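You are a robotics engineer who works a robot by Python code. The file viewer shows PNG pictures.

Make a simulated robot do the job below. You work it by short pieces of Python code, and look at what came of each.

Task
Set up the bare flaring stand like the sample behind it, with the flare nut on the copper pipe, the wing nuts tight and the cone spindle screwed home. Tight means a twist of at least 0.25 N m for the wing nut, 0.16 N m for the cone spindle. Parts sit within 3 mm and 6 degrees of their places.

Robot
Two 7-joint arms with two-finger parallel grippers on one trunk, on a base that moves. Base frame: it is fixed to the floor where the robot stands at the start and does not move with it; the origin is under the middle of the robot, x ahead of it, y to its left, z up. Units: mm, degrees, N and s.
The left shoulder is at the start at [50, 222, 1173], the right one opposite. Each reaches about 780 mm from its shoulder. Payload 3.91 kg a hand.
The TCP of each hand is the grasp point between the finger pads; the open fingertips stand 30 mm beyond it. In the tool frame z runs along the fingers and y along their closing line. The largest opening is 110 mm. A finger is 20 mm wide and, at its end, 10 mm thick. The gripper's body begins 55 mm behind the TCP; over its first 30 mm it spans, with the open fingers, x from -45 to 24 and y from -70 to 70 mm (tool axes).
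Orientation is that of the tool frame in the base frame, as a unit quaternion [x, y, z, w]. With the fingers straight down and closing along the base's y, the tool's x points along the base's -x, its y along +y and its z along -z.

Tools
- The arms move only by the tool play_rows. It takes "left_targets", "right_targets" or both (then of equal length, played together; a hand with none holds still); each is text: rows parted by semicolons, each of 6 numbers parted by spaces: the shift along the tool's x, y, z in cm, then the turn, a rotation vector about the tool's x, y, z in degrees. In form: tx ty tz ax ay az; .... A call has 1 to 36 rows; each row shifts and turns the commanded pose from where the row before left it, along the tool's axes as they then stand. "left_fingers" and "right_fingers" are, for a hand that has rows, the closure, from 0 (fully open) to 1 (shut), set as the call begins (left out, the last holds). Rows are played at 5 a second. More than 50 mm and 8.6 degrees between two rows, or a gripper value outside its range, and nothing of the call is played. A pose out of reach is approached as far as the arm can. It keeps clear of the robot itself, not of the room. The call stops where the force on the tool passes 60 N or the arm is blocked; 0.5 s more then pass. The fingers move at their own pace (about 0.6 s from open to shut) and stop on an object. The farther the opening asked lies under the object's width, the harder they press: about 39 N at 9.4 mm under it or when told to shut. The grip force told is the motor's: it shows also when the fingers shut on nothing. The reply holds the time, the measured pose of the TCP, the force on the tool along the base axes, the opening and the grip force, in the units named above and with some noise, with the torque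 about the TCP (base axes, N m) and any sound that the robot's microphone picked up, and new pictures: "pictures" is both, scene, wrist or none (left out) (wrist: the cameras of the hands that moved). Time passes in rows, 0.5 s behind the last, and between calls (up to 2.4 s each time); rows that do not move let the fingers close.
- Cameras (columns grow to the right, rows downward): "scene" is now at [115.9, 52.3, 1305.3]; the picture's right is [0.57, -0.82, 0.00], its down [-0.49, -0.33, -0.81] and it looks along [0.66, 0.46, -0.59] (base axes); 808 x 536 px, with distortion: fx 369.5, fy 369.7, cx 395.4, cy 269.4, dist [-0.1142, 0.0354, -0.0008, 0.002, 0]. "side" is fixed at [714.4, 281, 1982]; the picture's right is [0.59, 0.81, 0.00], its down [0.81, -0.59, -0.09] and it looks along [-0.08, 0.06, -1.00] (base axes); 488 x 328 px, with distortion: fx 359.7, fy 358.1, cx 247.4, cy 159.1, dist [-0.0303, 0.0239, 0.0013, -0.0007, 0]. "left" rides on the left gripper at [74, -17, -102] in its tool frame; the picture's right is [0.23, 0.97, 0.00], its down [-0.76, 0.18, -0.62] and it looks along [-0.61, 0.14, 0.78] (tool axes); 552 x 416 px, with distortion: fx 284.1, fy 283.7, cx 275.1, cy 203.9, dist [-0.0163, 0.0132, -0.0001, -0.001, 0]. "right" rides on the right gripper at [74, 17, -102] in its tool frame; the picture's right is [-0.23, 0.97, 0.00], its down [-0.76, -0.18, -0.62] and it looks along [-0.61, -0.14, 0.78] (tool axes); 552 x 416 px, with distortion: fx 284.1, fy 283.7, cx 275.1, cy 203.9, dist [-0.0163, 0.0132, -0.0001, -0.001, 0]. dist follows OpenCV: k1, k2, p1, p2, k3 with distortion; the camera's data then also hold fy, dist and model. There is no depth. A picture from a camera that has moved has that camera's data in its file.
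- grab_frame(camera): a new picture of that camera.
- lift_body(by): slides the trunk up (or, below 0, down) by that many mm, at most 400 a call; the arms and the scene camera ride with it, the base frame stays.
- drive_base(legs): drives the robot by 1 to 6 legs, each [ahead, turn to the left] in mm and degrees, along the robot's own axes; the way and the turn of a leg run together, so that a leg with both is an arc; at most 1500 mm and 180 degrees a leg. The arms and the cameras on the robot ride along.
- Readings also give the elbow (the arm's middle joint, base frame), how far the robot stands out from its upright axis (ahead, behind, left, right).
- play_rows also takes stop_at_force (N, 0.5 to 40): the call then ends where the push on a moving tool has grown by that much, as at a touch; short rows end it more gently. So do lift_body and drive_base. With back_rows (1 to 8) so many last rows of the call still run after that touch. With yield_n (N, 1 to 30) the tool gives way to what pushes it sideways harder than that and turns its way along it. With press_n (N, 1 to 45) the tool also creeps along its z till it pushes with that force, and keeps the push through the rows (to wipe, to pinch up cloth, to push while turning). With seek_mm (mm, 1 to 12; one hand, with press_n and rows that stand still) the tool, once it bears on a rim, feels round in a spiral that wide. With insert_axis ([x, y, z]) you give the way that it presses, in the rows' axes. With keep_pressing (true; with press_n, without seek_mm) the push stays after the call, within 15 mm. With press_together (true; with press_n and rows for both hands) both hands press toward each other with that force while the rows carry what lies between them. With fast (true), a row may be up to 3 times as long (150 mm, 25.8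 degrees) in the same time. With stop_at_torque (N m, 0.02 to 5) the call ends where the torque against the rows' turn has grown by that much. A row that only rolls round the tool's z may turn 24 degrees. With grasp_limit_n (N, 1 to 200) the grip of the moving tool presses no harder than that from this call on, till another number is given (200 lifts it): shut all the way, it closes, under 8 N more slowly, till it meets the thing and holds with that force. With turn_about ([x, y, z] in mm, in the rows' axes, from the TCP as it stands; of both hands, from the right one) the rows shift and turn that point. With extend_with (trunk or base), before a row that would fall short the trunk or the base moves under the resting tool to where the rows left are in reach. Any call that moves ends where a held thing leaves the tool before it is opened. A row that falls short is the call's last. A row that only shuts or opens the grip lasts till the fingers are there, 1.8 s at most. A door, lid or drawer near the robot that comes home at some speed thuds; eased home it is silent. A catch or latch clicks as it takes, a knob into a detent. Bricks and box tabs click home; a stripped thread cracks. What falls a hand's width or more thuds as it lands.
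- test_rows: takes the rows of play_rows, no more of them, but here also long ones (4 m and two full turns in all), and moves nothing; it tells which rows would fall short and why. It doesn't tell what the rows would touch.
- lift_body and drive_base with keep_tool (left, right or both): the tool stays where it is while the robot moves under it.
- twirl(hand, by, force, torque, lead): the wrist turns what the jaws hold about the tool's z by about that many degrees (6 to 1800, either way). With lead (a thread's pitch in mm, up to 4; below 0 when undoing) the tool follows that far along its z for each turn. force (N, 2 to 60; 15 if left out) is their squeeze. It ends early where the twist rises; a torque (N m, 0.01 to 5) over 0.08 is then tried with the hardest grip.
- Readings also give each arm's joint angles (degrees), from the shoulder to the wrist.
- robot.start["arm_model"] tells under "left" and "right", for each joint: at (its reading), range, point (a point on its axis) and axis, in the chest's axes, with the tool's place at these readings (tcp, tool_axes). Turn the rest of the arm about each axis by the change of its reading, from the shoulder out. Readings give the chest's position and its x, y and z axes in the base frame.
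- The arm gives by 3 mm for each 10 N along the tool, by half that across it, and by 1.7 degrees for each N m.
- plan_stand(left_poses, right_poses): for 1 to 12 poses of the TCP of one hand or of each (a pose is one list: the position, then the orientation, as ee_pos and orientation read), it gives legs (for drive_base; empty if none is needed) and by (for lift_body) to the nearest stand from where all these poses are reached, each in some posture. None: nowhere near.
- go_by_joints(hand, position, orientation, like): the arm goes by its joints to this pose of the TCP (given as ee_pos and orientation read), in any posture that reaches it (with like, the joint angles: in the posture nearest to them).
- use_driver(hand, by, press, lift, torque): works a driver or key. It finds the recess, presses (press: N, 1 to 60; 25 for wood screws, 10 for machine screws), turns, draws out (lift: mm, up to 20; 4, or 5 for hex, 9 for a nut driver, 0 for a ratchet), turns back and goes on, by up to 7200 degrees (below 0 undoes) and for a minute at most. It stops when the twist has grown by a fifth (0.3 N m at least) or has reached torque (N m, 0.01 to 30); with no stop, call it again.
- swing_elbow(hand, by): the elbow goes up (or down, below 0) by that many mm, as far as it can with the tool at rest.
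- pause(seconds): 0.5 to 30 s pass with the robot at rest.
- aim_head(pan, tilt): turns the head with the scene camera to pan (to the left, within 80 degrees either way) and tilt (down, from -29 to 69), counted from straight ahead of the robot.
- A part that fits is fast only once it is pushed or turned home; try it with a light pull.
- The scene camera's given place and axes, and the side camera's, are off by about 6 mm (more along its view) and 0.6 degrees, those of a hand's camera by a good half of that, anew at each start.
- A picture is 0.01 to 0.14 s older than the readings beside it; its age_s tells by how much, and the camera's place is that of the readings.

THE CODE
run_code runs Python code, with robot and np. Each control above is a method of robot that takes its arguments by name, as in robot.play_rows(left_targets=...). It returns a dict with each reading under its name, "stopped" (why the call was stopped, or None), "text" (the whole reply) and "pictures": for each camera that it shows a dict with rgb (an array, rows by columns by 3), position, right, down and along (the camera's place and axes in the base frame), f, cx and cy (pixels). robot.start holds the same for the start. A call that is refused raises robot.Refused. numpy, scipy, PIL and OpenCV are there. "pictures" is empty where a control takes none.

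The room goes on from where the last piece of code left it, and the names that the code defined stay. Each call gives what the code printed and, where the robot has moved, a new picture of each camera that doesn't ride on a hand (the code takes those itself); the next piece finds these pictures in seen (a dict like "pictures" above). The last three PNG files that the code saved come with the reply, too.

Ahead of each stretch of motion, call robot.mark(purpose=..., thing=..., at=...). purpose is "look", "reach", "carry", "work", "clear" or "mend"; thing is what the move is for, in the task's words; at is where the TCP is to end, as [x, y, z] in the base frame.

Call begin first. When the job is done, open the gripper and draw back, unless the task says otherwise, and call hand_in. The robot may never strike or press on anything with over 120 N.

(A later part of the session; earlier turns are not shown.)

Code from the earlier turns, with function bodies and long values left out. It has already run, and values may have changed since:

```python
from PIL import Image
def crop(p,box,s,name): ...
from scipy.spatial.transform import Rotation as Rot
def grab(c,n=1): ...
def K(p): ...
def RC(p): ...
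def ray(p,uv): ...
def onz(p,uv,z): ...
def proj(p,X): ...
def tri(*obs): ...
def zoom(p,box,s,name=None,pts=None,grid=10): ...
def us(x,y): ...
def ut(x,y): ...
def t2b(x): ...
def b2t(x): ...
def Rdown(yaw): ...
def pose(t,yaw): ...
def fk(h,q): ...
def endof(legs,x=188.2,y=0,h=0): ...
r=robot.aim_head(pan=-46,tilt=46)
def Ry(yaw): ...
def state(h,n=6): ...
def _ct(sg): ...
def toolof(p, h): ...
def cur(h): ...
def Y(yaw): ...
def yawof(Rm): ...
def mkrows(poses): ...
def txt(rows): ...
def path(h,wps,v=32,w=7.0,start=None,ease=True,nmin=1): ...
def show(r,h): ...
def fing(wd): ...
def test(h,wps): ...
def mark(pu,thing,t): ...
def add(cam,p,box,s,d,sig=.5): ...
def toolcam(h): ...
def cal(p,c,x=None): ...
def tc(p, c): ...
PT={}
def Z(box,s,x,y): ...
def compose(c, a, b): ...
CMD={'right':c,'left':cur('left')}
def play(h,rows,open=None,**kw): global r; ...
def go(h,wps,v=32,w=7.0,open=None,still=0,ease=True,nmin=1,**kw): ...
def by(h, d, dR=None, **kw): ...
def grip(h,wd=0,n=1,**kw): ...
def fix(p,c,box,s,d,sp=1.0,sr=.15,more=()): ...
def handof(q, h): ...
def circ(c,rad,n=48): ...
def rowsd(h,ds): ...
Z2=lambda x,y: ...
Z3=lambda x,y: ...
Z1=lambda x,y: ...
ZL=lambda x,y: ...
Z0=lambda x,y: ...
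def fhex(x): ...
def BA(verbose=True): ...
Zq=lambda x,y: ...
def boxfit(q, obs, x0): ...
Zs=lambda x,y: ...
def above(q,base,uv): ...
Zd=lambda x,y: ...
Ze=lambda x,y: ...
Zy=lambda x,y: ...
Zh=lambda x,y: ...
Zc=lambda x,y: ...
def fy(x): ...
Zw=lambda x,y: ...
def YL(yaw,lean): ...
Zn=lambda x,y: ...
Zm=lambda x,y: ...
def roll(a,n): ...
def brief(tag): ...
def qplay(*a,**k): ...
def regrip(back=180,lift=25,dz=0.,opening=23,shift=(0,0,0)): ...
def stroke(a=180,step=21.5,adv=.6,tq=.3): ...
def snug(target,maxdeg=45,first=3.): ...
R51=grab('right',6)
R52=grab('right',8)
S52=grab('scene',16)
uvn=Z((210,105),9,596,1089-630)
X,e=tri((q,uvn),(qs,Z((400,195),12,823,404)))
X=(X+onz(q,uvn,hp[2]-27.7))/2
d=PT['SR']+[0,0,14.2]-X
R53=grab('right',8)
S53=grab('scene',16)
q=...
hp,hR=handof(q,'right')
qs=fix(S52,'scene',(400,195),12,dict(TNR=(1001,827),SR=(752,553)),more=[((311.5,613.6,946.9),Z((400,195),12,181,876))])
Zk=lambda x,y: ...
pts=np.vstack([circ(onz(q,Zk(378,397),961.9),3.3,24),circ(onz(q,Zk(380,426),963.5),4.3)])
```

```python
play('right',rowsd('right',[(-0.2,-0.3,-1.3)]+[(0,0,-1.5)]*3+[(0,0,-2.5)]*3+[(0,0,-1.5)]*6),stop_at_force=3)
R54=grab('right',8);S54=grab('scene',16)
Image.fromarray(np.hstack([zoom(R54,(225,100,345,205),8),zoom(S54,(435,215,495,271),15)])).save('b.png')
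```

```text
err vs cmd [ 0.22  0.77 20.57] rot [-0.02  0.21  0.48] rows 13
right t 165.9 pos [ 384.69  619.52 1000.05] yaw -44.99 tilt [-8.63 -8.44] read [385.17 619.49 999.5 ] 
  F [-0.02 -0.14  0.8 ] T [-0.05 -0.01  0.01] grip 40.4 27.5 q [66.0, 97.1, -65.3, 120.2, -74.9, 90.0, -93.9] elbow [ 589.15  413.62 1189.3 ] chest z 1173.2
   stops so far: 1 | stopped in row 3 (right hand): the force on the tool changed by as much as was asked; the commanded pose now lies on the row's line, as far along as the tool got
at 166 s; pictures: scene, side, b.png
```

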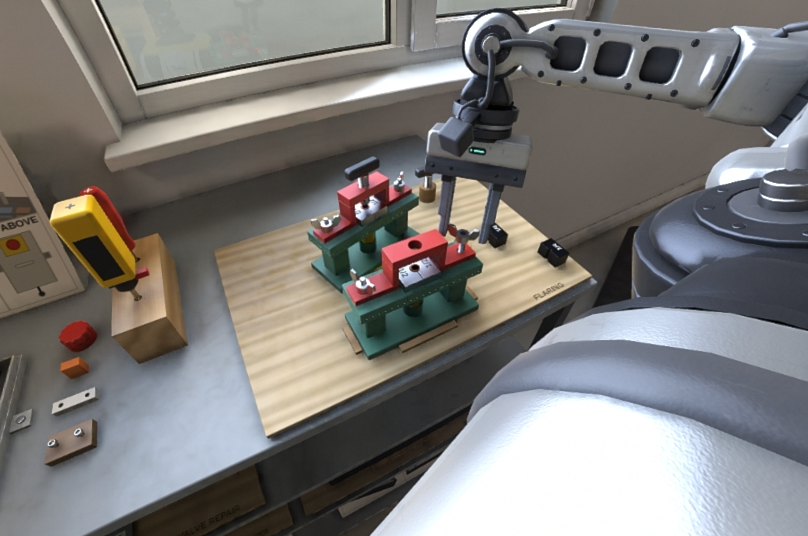

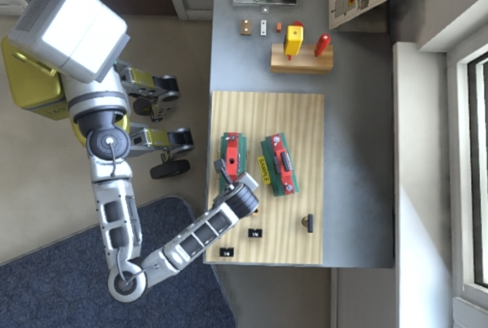

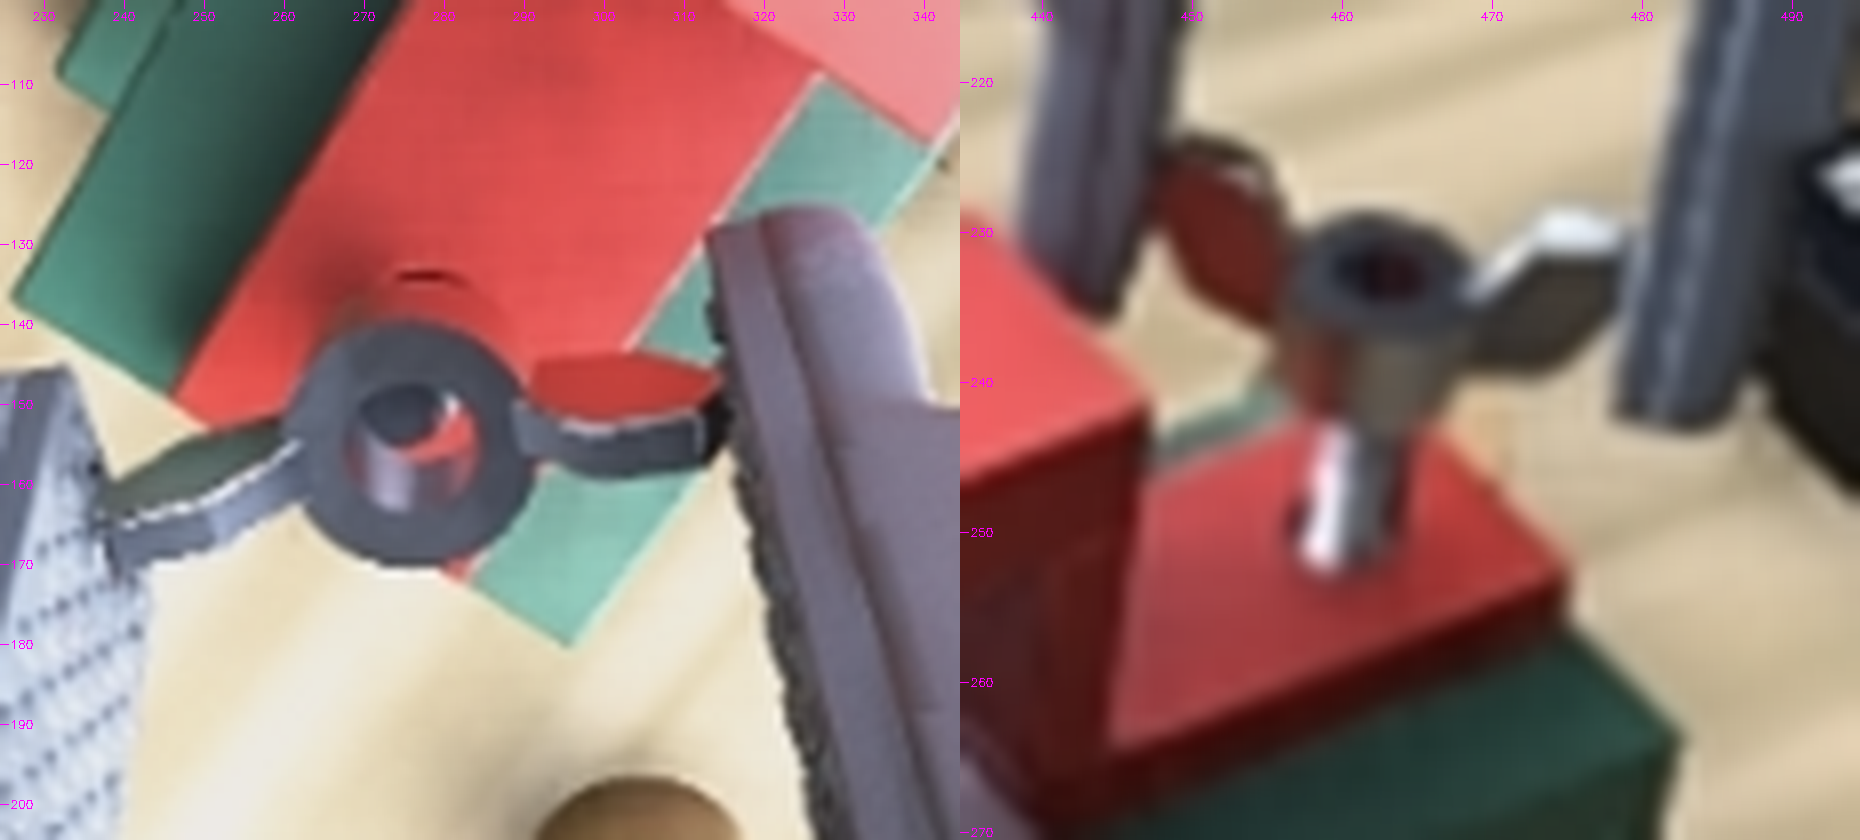

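```python
play('right',rowsd('right',[(0.55,-0.85,0.3),(0,0,-0.8)]+[(0,0,-1.5)]*2+[(0,0,-2.5)]*3+[(0,0,-1.5)]*5),stop_at_force=3)
R55=grab('right',8);S55=grab('scene',16)
Image.fromarray(np.hstack([zoom(R55,(225,100,345,205),8),zoom(S55,(435,215,495,271),15)])).save('b.png')
```

```text
err vs cmd [-0.61  0.81 18.51] rot [ 0.02 -0.01 -0.02] rows 12
right t 167.1 pos [ 384.63  619.47 1000.06] yaw -45.00 tilt [-8.63 -8.43] read [385.09 619.43 999.5 ] 
  F [ 0.09 -0.94  0.7 ] T [ 0.02 -0.02  0.03] grip 40.4 26.2 q [65.9, 97.1, -65.2, 120.2, -74.9, 90.0, -93.9] elbow [ 589.15  413.62 1189.3 ] chest z 1173.2
   stops so far: 1 | stopped in row 4 (right hand): the force on the tool changed by as much as was asked; the commanded pose now lies on the row's line, as far along as the tool got
at 167 s; pictures: scene, side, b.png
```

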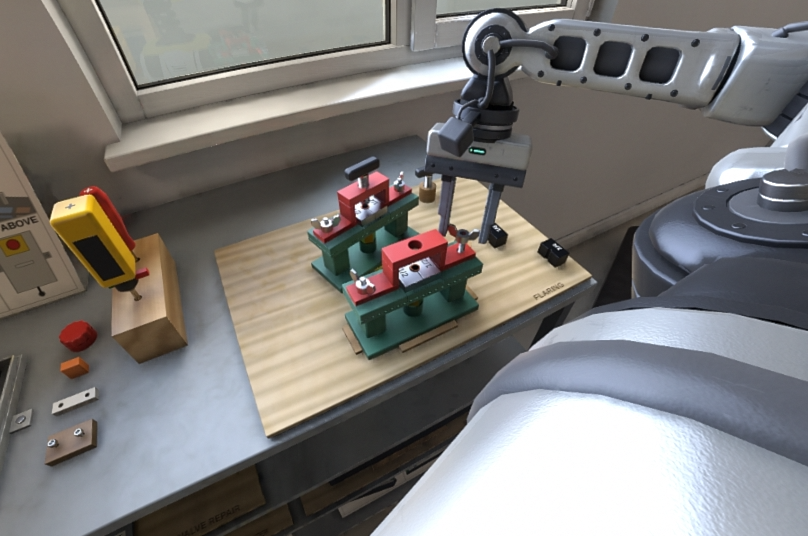

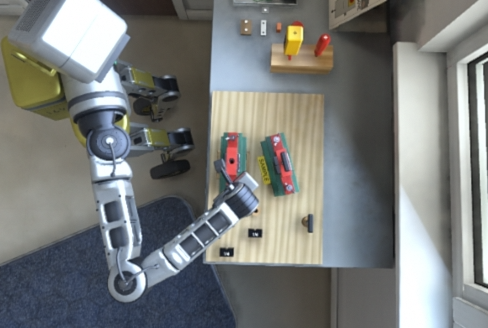

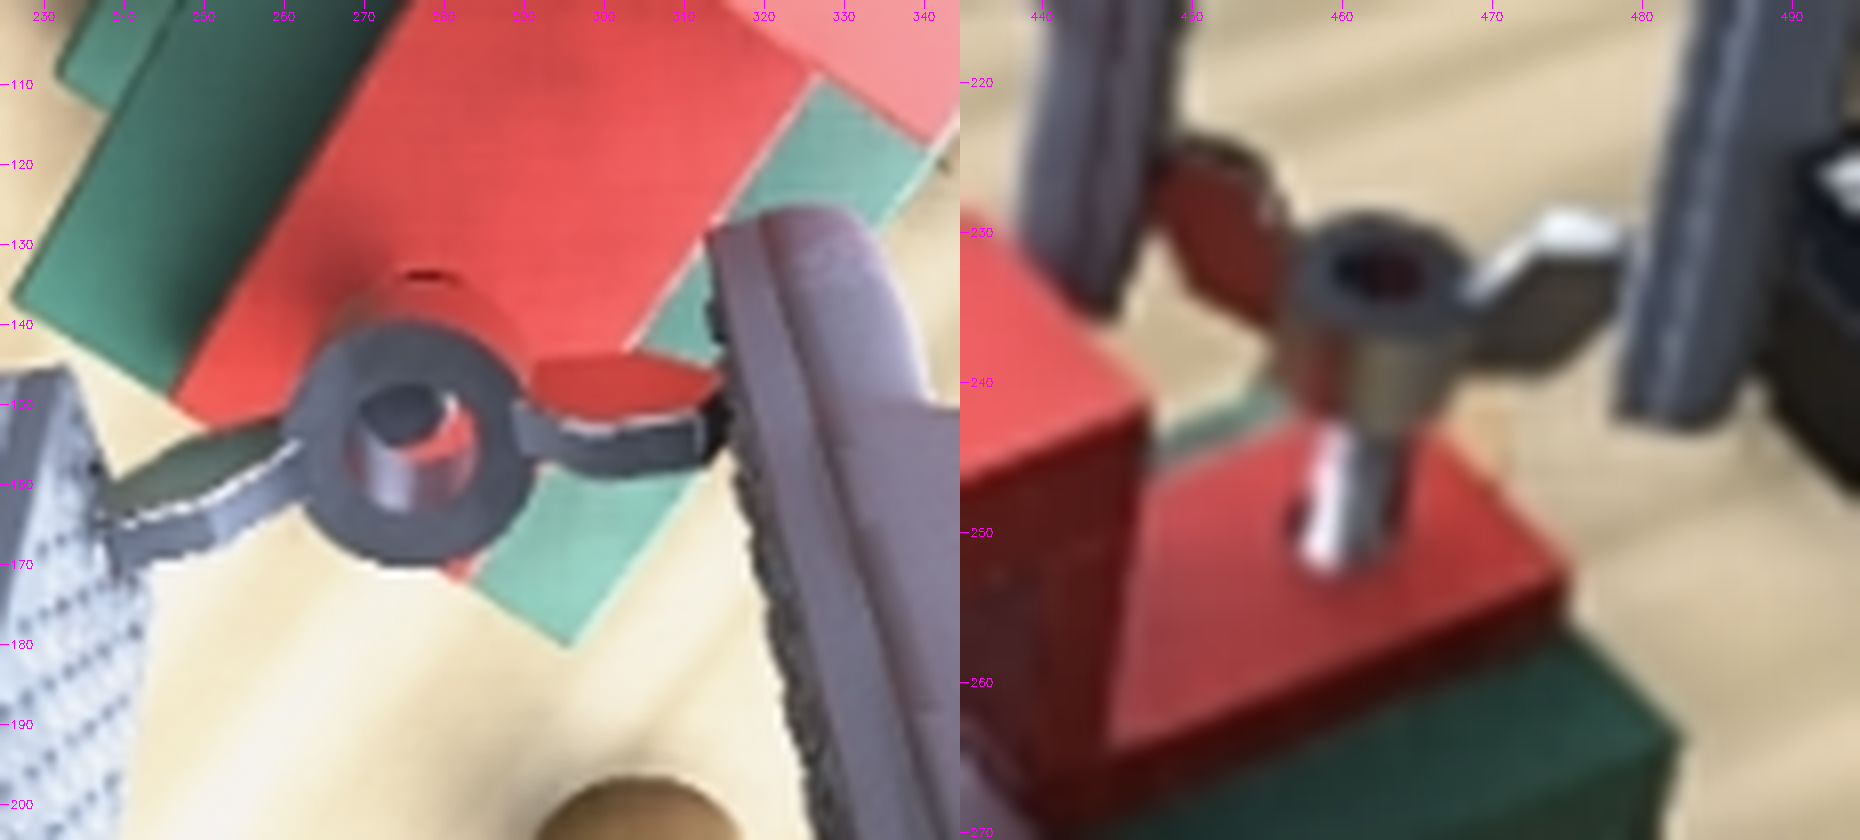

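```python
play('right',rowsd('right',[(0.3,-0.45,1.2),(0,0,0)]))
R56=grab('right',8);S56=grab('scene',16)
Image.fromarray(np.hstack([zoom(R56,(255,130,297,172),20),zoom(S56,(435,215,495,271),15)])).save('b.png')
```

```text
err vs cmd [ 1.06 -2.45 -0.05] rot [-0.02  0.05  0.05] rows 2
right t 167.6 pos [ 385.99  616.57 1001.22] yaw -44.95 tilt [-8.67 -8.45] read [ 385.85  618.12 1002.4 ] 
  F [ 0.76 -0.17 -0.6 ] T [-0.01 -0.01 -0.04] grip 40.4 27.0 q [65.9, 97.4, -65.1, 120.5, -74.7, 90.0, -93.9] elbow [ 592.76  416.14 1188.6 ] chest z 1173.2
   stops so far: 1
at 168 s; pictures: scene, side, b.png
```

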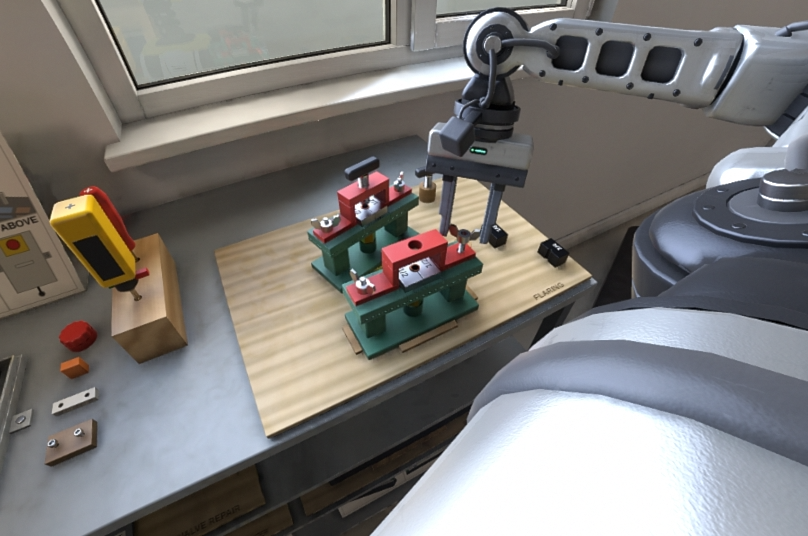

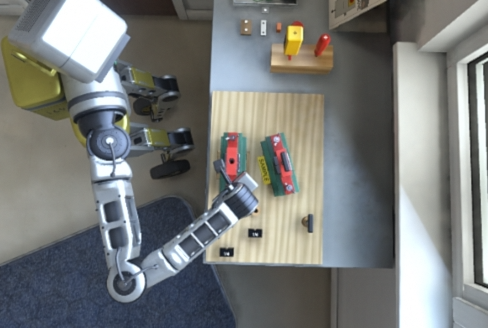

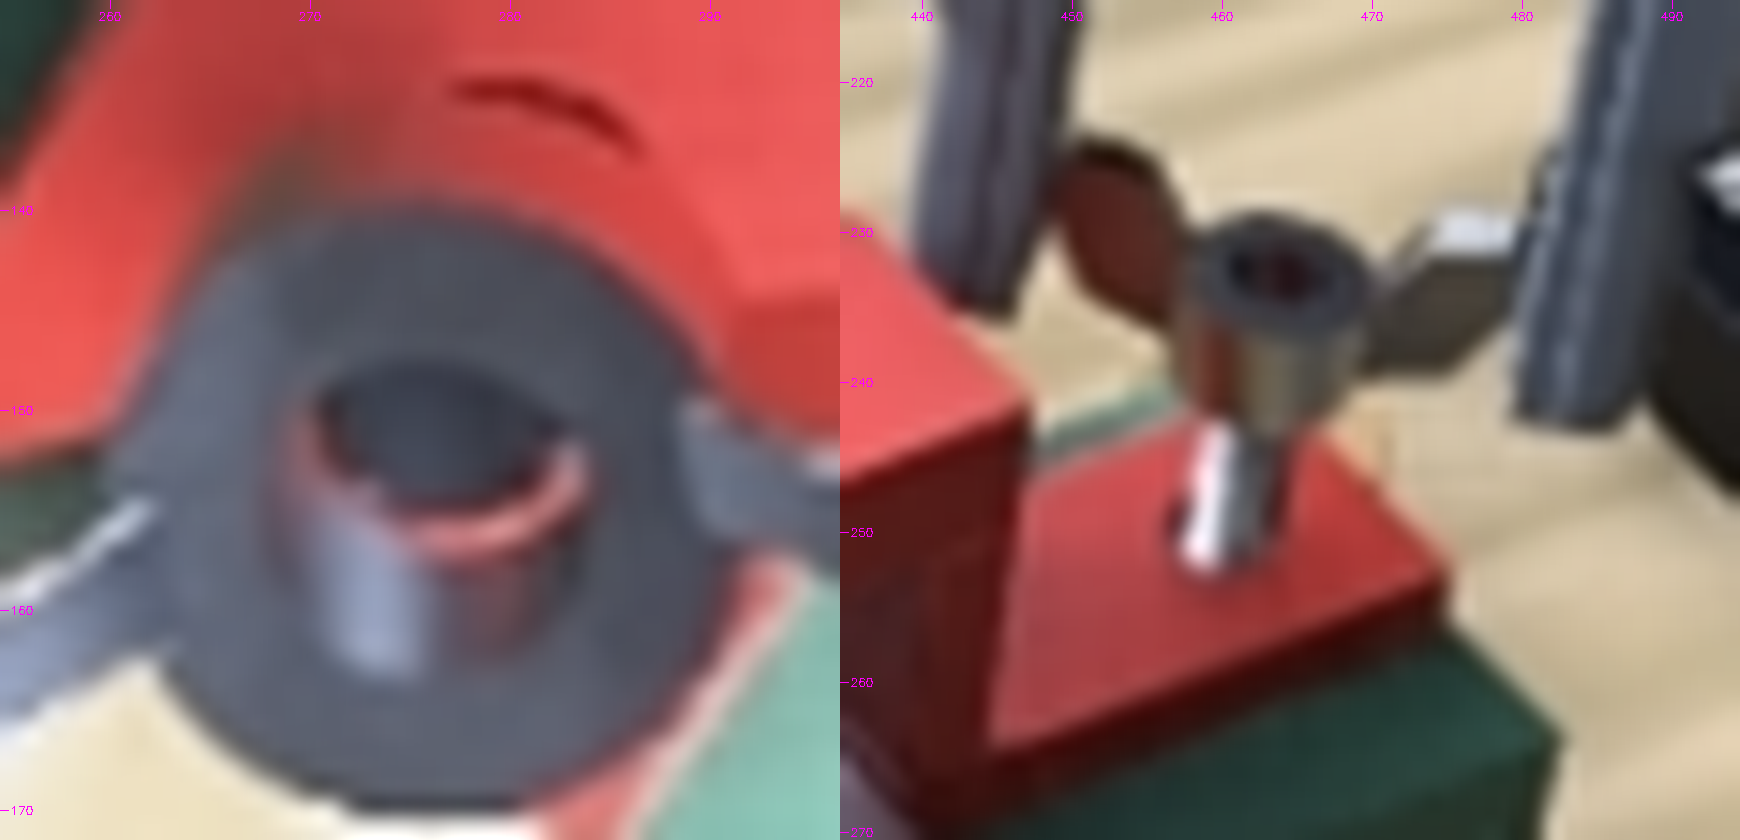

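```python
play('right',rowsd('right',[(0.1,0.05,-1.3)]+[(0,0,-1.5)]*2+[(0,0,-2.5)]*3+[(0,0,-1.5)]*5),stop_at_force=3)
R57=grab('right',8);S57=grab('scene',16)
Image.fromarray(np.hstack([zoom(R57,(225,100,345,205),8),zoom(S57,(435,215,495,271),15)])).save('b.png')
```

```text
err vs cmd [ 1.68 -1.06 17.57] rot [0.03 0.05 0.06] rows 11
right t 168.7 pos [386.72 618.01 999.53] yaw -44.92 tilt [-8.67 -8.41] read [387.14 618.23 999.3 ] 
  F [ 1.4   0.32 -0.9 ] T [-0.03 -0.03  0.02] grip 40.4 26.9 q [65.6, 97.3, -65.2, 120.4, -75.0, 89.7, -94.0] elbow [ 589.34  418.31 1188.3 ] chest z 1173.2
   stops so far: 1 | stopped in row 3 (right hand): the force on the tool changed by as much as was asked; the commanded pose now lies on the row's line, as far along as the tool got
at 169 s; pictures: scene, side, b.png
```

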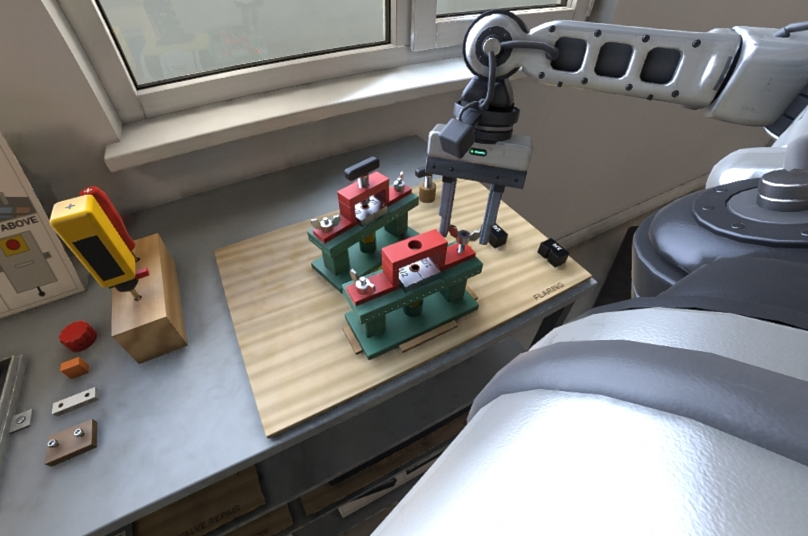

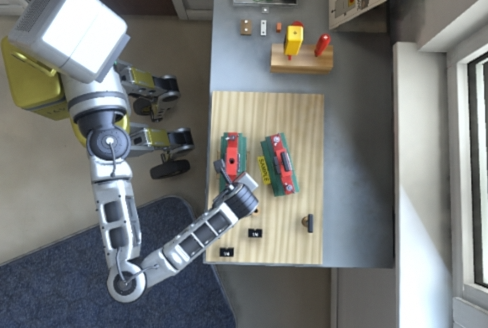

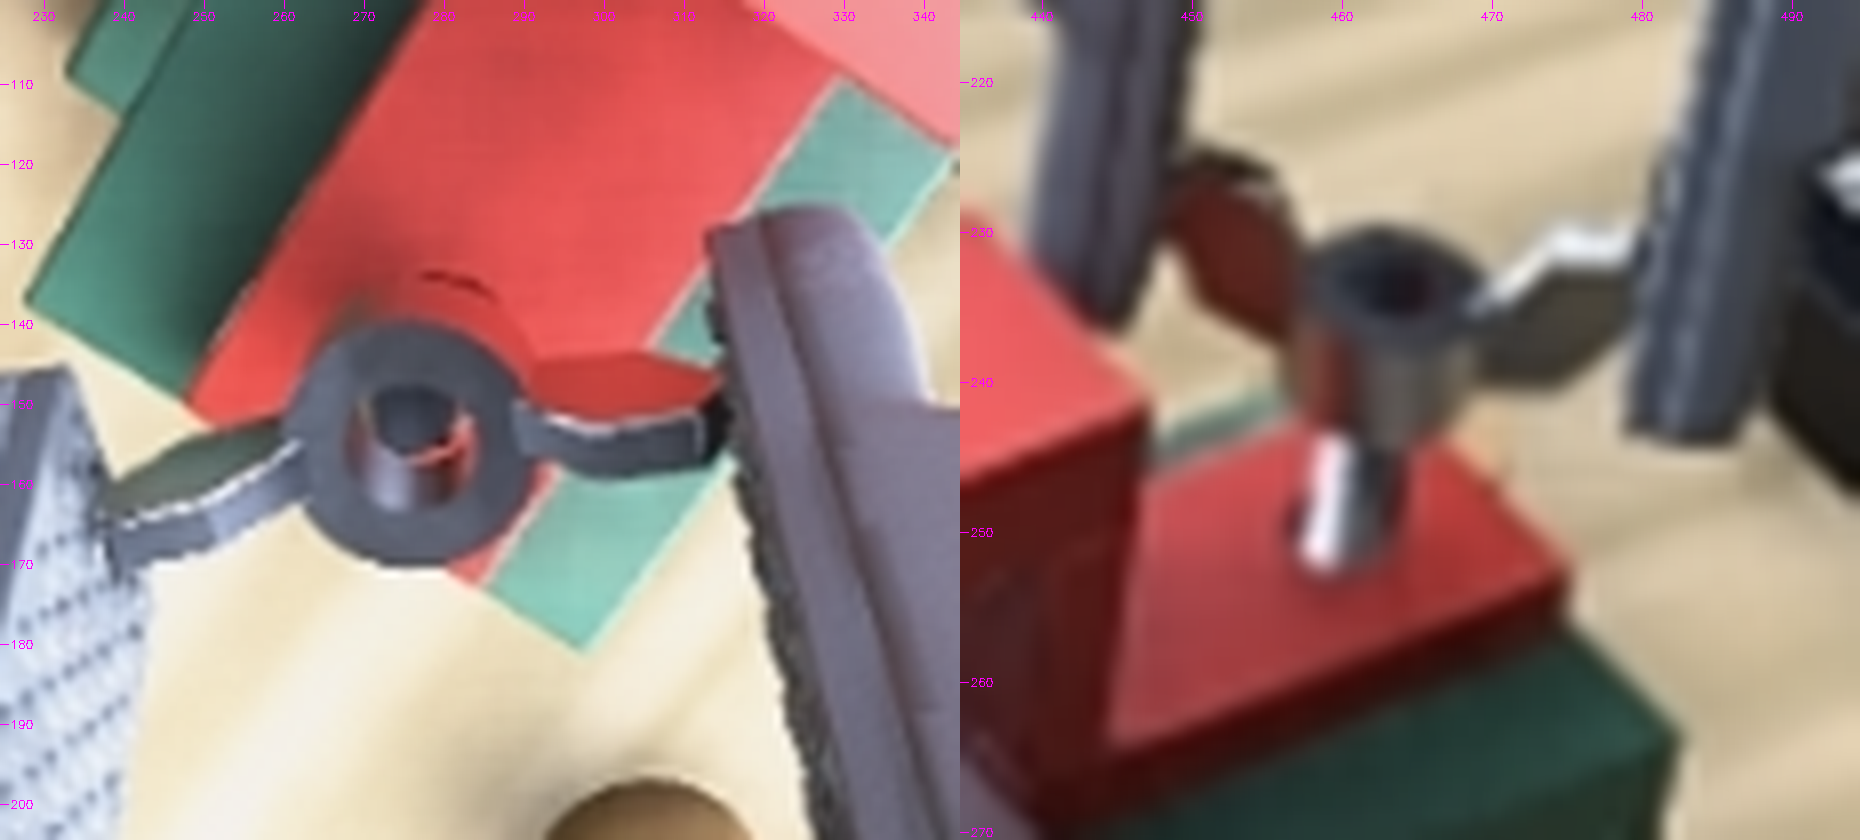

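```python
play('right',rowsd('right',[(0.15,0.05,-1.0)]+[(0,0,-1.5)]*2+[(0,0,-2.5)]*3+[(0,0,-1.5)]*4),stop_at_force=6)
R58=grab('right',8);S58=grab('scene',16)
Image.fromarray(np.hstack([zoom(R58,(225,100,345,205),8),zoom(S58,(435,215,495,271),15)])).save('b.png')
```

```text
err vs cmd [-0.36 -0.97  4.97] rot [-0.14 -0.16  0.02] rows 10
right t 171.3 pos [386.51 617.1  987.  ] yaw -44.95 tilt [-8.52 -8.55] read [386.23 617.28 986.6 ] 
  F [0.54 1.93 0.4 ] T [-0.04 -0.04 -0.03] grip 40.4 27.2 q [64.2, 97.3, -66.5, 120.4, -76.2, 87.4, -94.5] elbow [ 589.34  418.31 1188.3 ] chest z 1173.1
   stops so far: 1 | stopped in row 10 (right hand): the force on the tool changed by as much as was asked; the commanded pose now lies on the row's line, as far along as the tool got
at 171 s; pictures: scene, side, b.png
```

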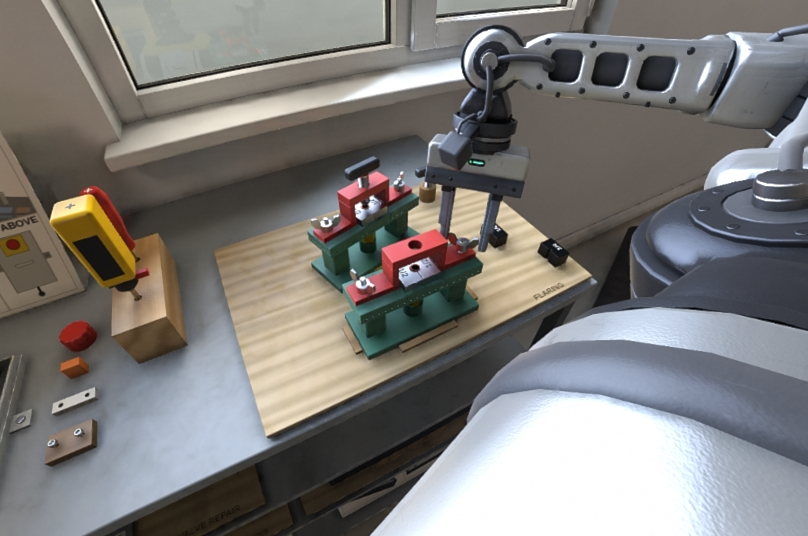

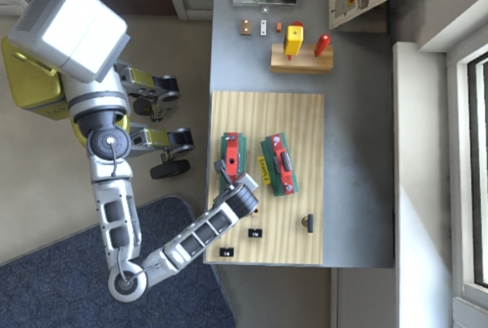

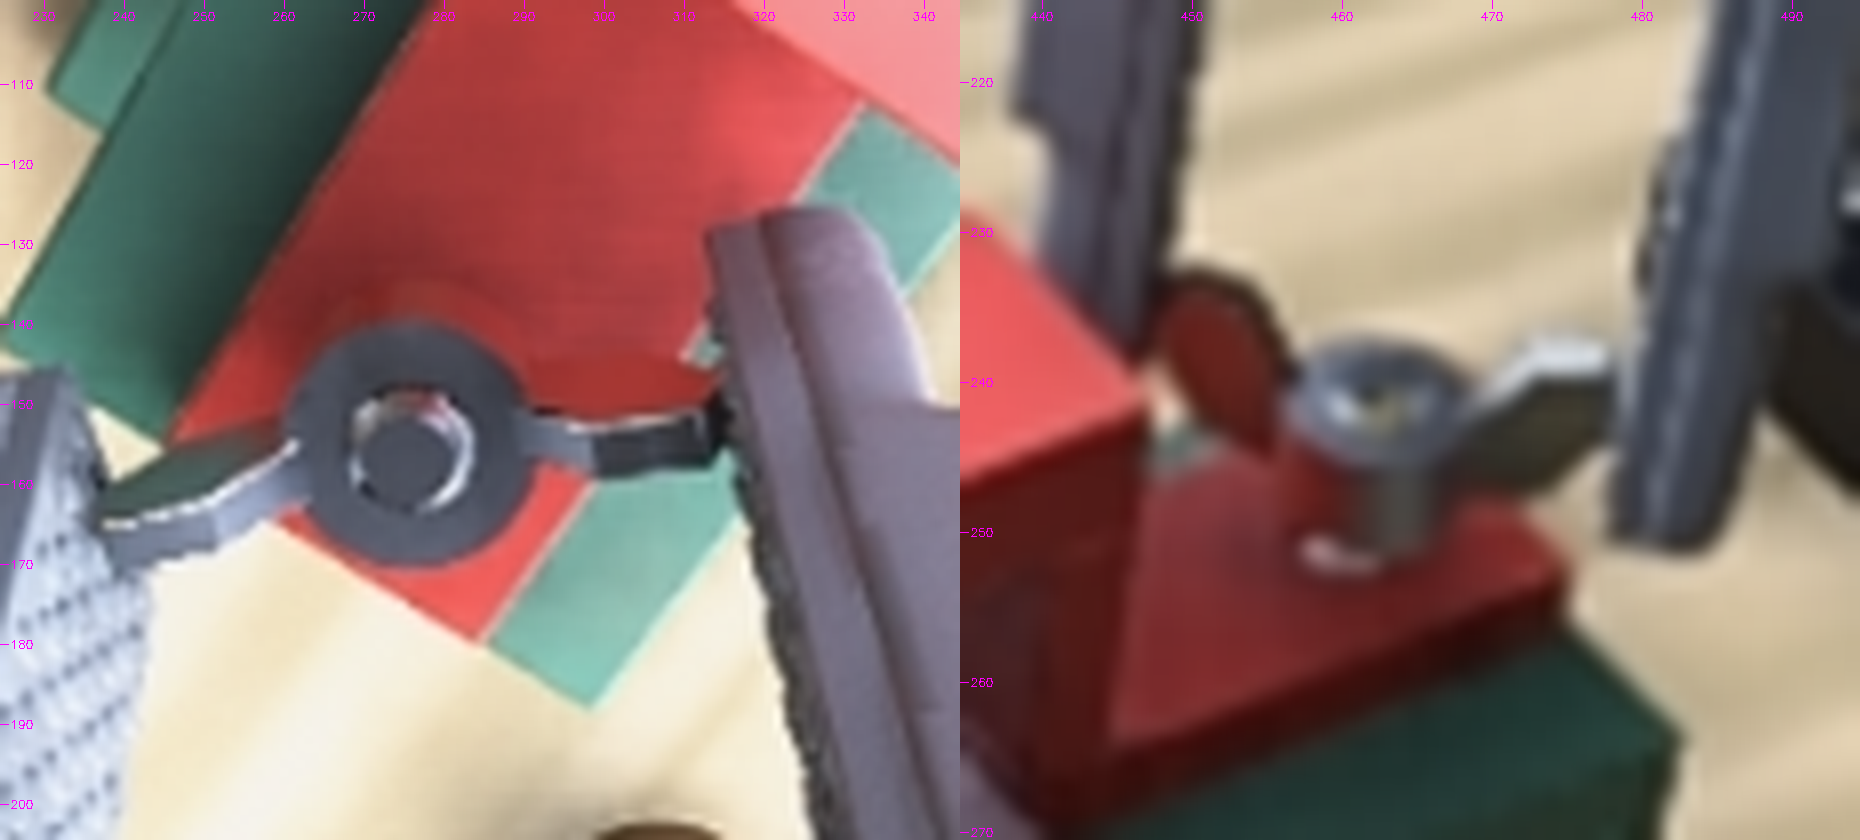

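```python
mark('work','wing nut',(383.1,613.1,980))
k=cal(toolcam('right'),'right');NT2=onz(k,Z((225,100),8,411,446),27.3);print(NT2)
p0,R_=CMD['right'];ax0=p0+R_@NT2;print(ax0)
poses=[(p0,R_)]
for i,a in enumerate(np.linspace(0,1,12)[1:]):
    Rz=Rot.from_euler('z',-90*a,degrees=True).as_matrix();poses.append((ax0+[0,.25,-(0.9+.3*a)]-Rz@R_@NT2,Rz@R_))
play('right',mkrows(poses),stop_at_torque=0.3)
R59=grab('right',8);S59=grab('scene',16)
q=tc(R59,'right')
zoom(R59,(150,40,400,240),5,'a.png',pts=proj(q,[PT[k] for k in ['SL','SR','TFR','TNR','TFL','TNL','BNL','BFL','BNR','dFR','PFR']]));
```

```text
[ 0.07 -0.16 27.3 ]
[382.52 612.87 960.33]
err vs cmd [-0.65  0.96  1.17] rot [ 0.14  0.02 -0.13] rows 11
right t 174.1 pos [386.1  610.08 986.97] yaw -135.07 tilt [-8.54  8.68] read [386.28 609.5  986.2 ] 
  F [ 1.67 -2.5   0.6 ] T [ 0.01 -0.12  0.05] grip 40.4 27.5 q [61.3, 109.9, -67.5, 134.1, -86.2, 67.8, -1.8] elbow [ 593.32  359.73 1223.  ] chest z 1173.2
   stops so far: 1
at 174 s; pictures: scene, side, a.png
```

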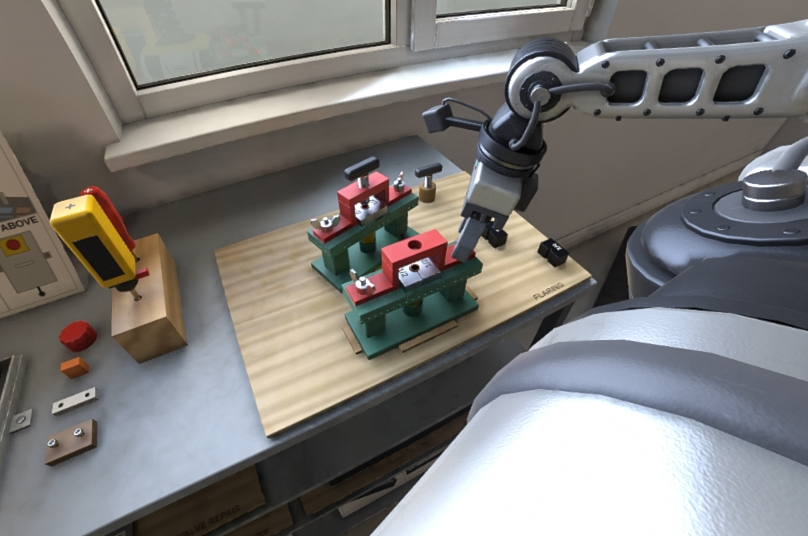

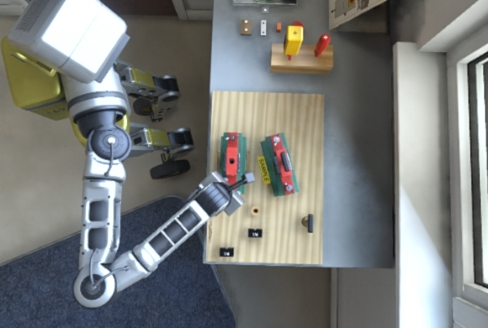

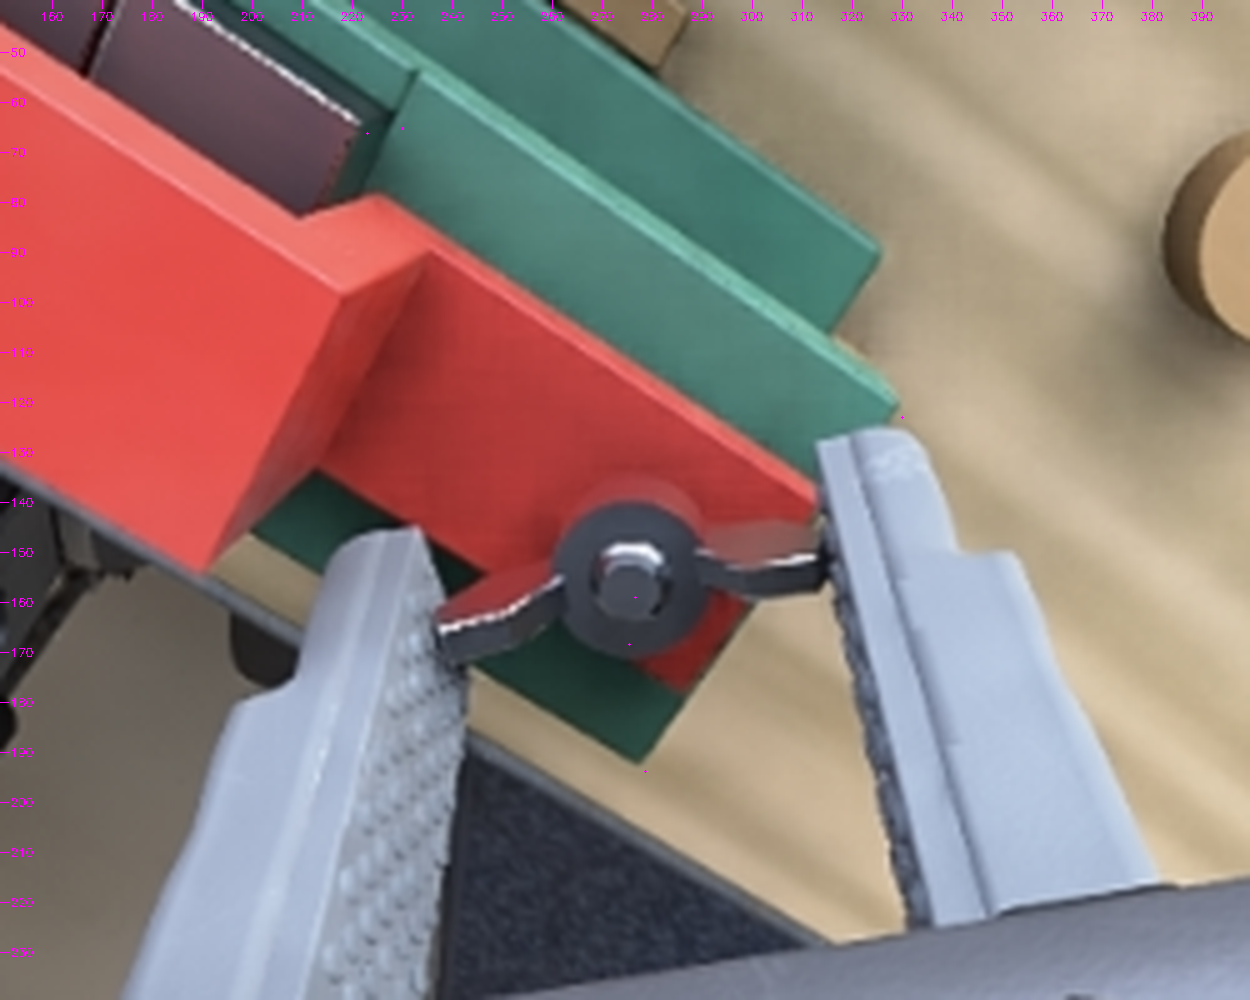

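```python
p0,R_=CMD['right'];a0=p0+R_@NT2+[.2,-.4,.7]
poses=[(p0,R_),(a0-R_@NT2,R_)]+[(a0-YL(y_,l_)@np.array([0,0,27.3]),YL(y_,l_)) for y_,l_ in [(-134,6),(-130,0)]]
rows=mkrows(poses)+roll(-85,4)+[[0,0,0.35,0,0,0],[0,0,0.27,0,0,0]]
play('right',rows,open=48.5)
R60=grab('right',6)
q=tc(R60,'right');hp,hR=handof(q,'right')
zoom(R60,(200,90,360,220),7,'a.png',pts=proj(q,[[hp[0],hp[1],961.9]]));
```

```text
err vs cmd [-0.26  1.78 -0.5 ] rot [0.09 0.04 0.19] rows 9
right t 176.4 pos [382.46 614.5  980.42] yaw -44.81 tilt [-0.04  0.09] read [381.29 613.87 981.1 ] 
  F [ 0.06 -0.08 -0.2 ] T [ 0.   -0.02 -0.02] grip 48.6 0.0 q [55.8, 98.6, -59.2, 130.0, -88.3, 84.4, -85.1] elbow [ 589.61  415.49 1196.5 ] chest z 1173.2
   stops so far: 1
at 176 s; pictures: scene, side, a.png
```

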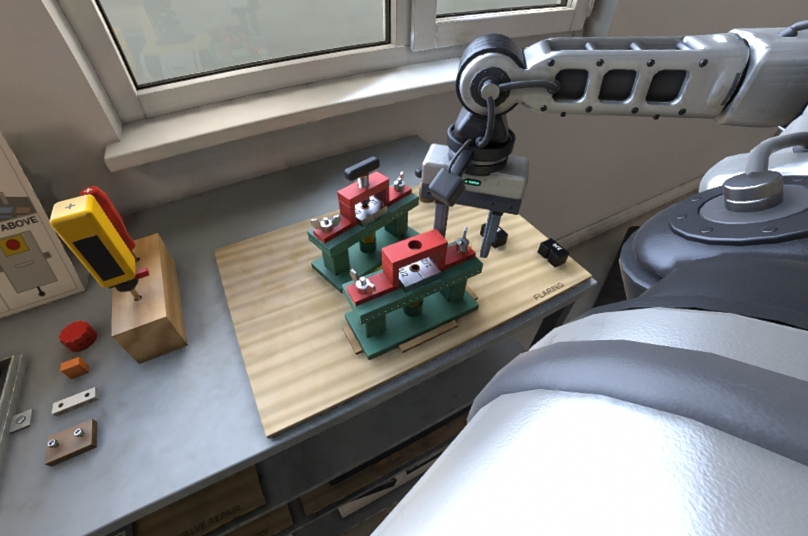

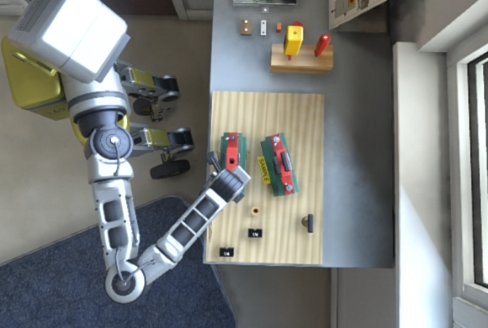

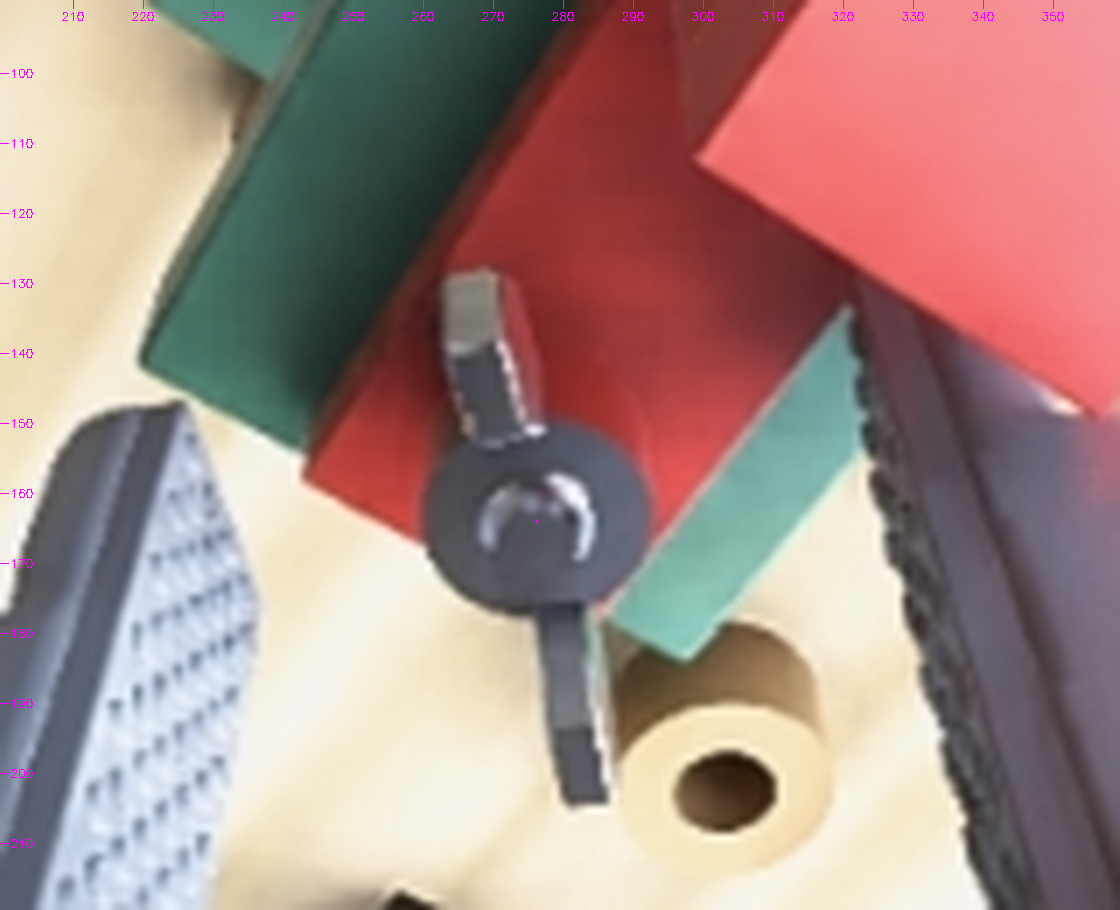

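```python
qplay('right',rowsd('right',[(.5,.3,.3),(0,0,0)]),open=0,grasp_limit_n=200);brief('grip')
ims=[zoom(grab('right',4),(235,115,315,215),4)]
ok=stroke(adv=.9);ims.append(zoom(grab('right',4),(235,115,315,215),4))
for i in range(3):
    if not ok: break
    F=b2t(r['right_wrist_force']);sh=(float(np.clip(F[0]*.06,-.4,.4)),float(np.clip(F[1]*.06,-.4,.4)),0)
    if not regrip(lift=26,dz=-0.5,shift=sh) or not 14<r['right_grip_width']<18: break
    ims.append(zoom(grab('right',4),(235,115,315,215),4))
    ok=stroke()
    ims.append(zoom(grab('right',4),(235,115,315,215),4))
Image.fromarray(np.vstack([np.hstack(ims[0::2]),np.hstack(ims[1::2])])).save('a.png')
S61=grab('scene',12);zoom(S61,(420,205,500,285),10,'b.png');print(r['right_joint angles'],r['chest position'])
```

```text
grip t 177.6 pos [382.38 614.53 980.5 ] q7 -85.1 F [-1.27 -0.47  0.1 ] Tz 0.02 w 15.4 
turn t 179.8 pos [382.8  614.87 980.51] q7 95.2 F [ 0.09 -0.94  0.9 ] Tz 0.05 w 15.4 
grip t 183.4 pos [383.37 614.58 981.73] q7 -85.4 F [-4.    3.24 -0.5 ] Tz -0.01 w 15.5 
turn t 185.8 pos [381.77 612.35 980.38] q7 95.4 F [-2.54  0.19  0.1 ] Tz 0.04 w 15.6 
grip t 190.0 pos [382.19 614.03 980.95] q7 -84.9 F [-0.18 -0.26  0.3 ] Tz -0.03 w 15.6 
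turn t 192.4 pos [382.4  614.92 979.46] q7 95.7 F [ 3.43 -0.52 -0.7 ] Tz 0.03 w 15.5 
grip t 195.8 pos [381.34 613.83 980.85] q7 -85.0 F [ 1.93 -2.68 -0.1 ] Tz -0.04 w 15.3 
turn t 198.1 pos [383.54 614.6  979.9 ] q7 94.7 F [-1.1  -3.49 -0.1 ] Tz 0.04 w 15.3 
[57.7, 98.4, -61.2, 129.7, -88.3, 84.6, 94.7] [220.6, 115.0, 1173.1]
at 198 s; pictures: scene, side, a.png, b.png
```

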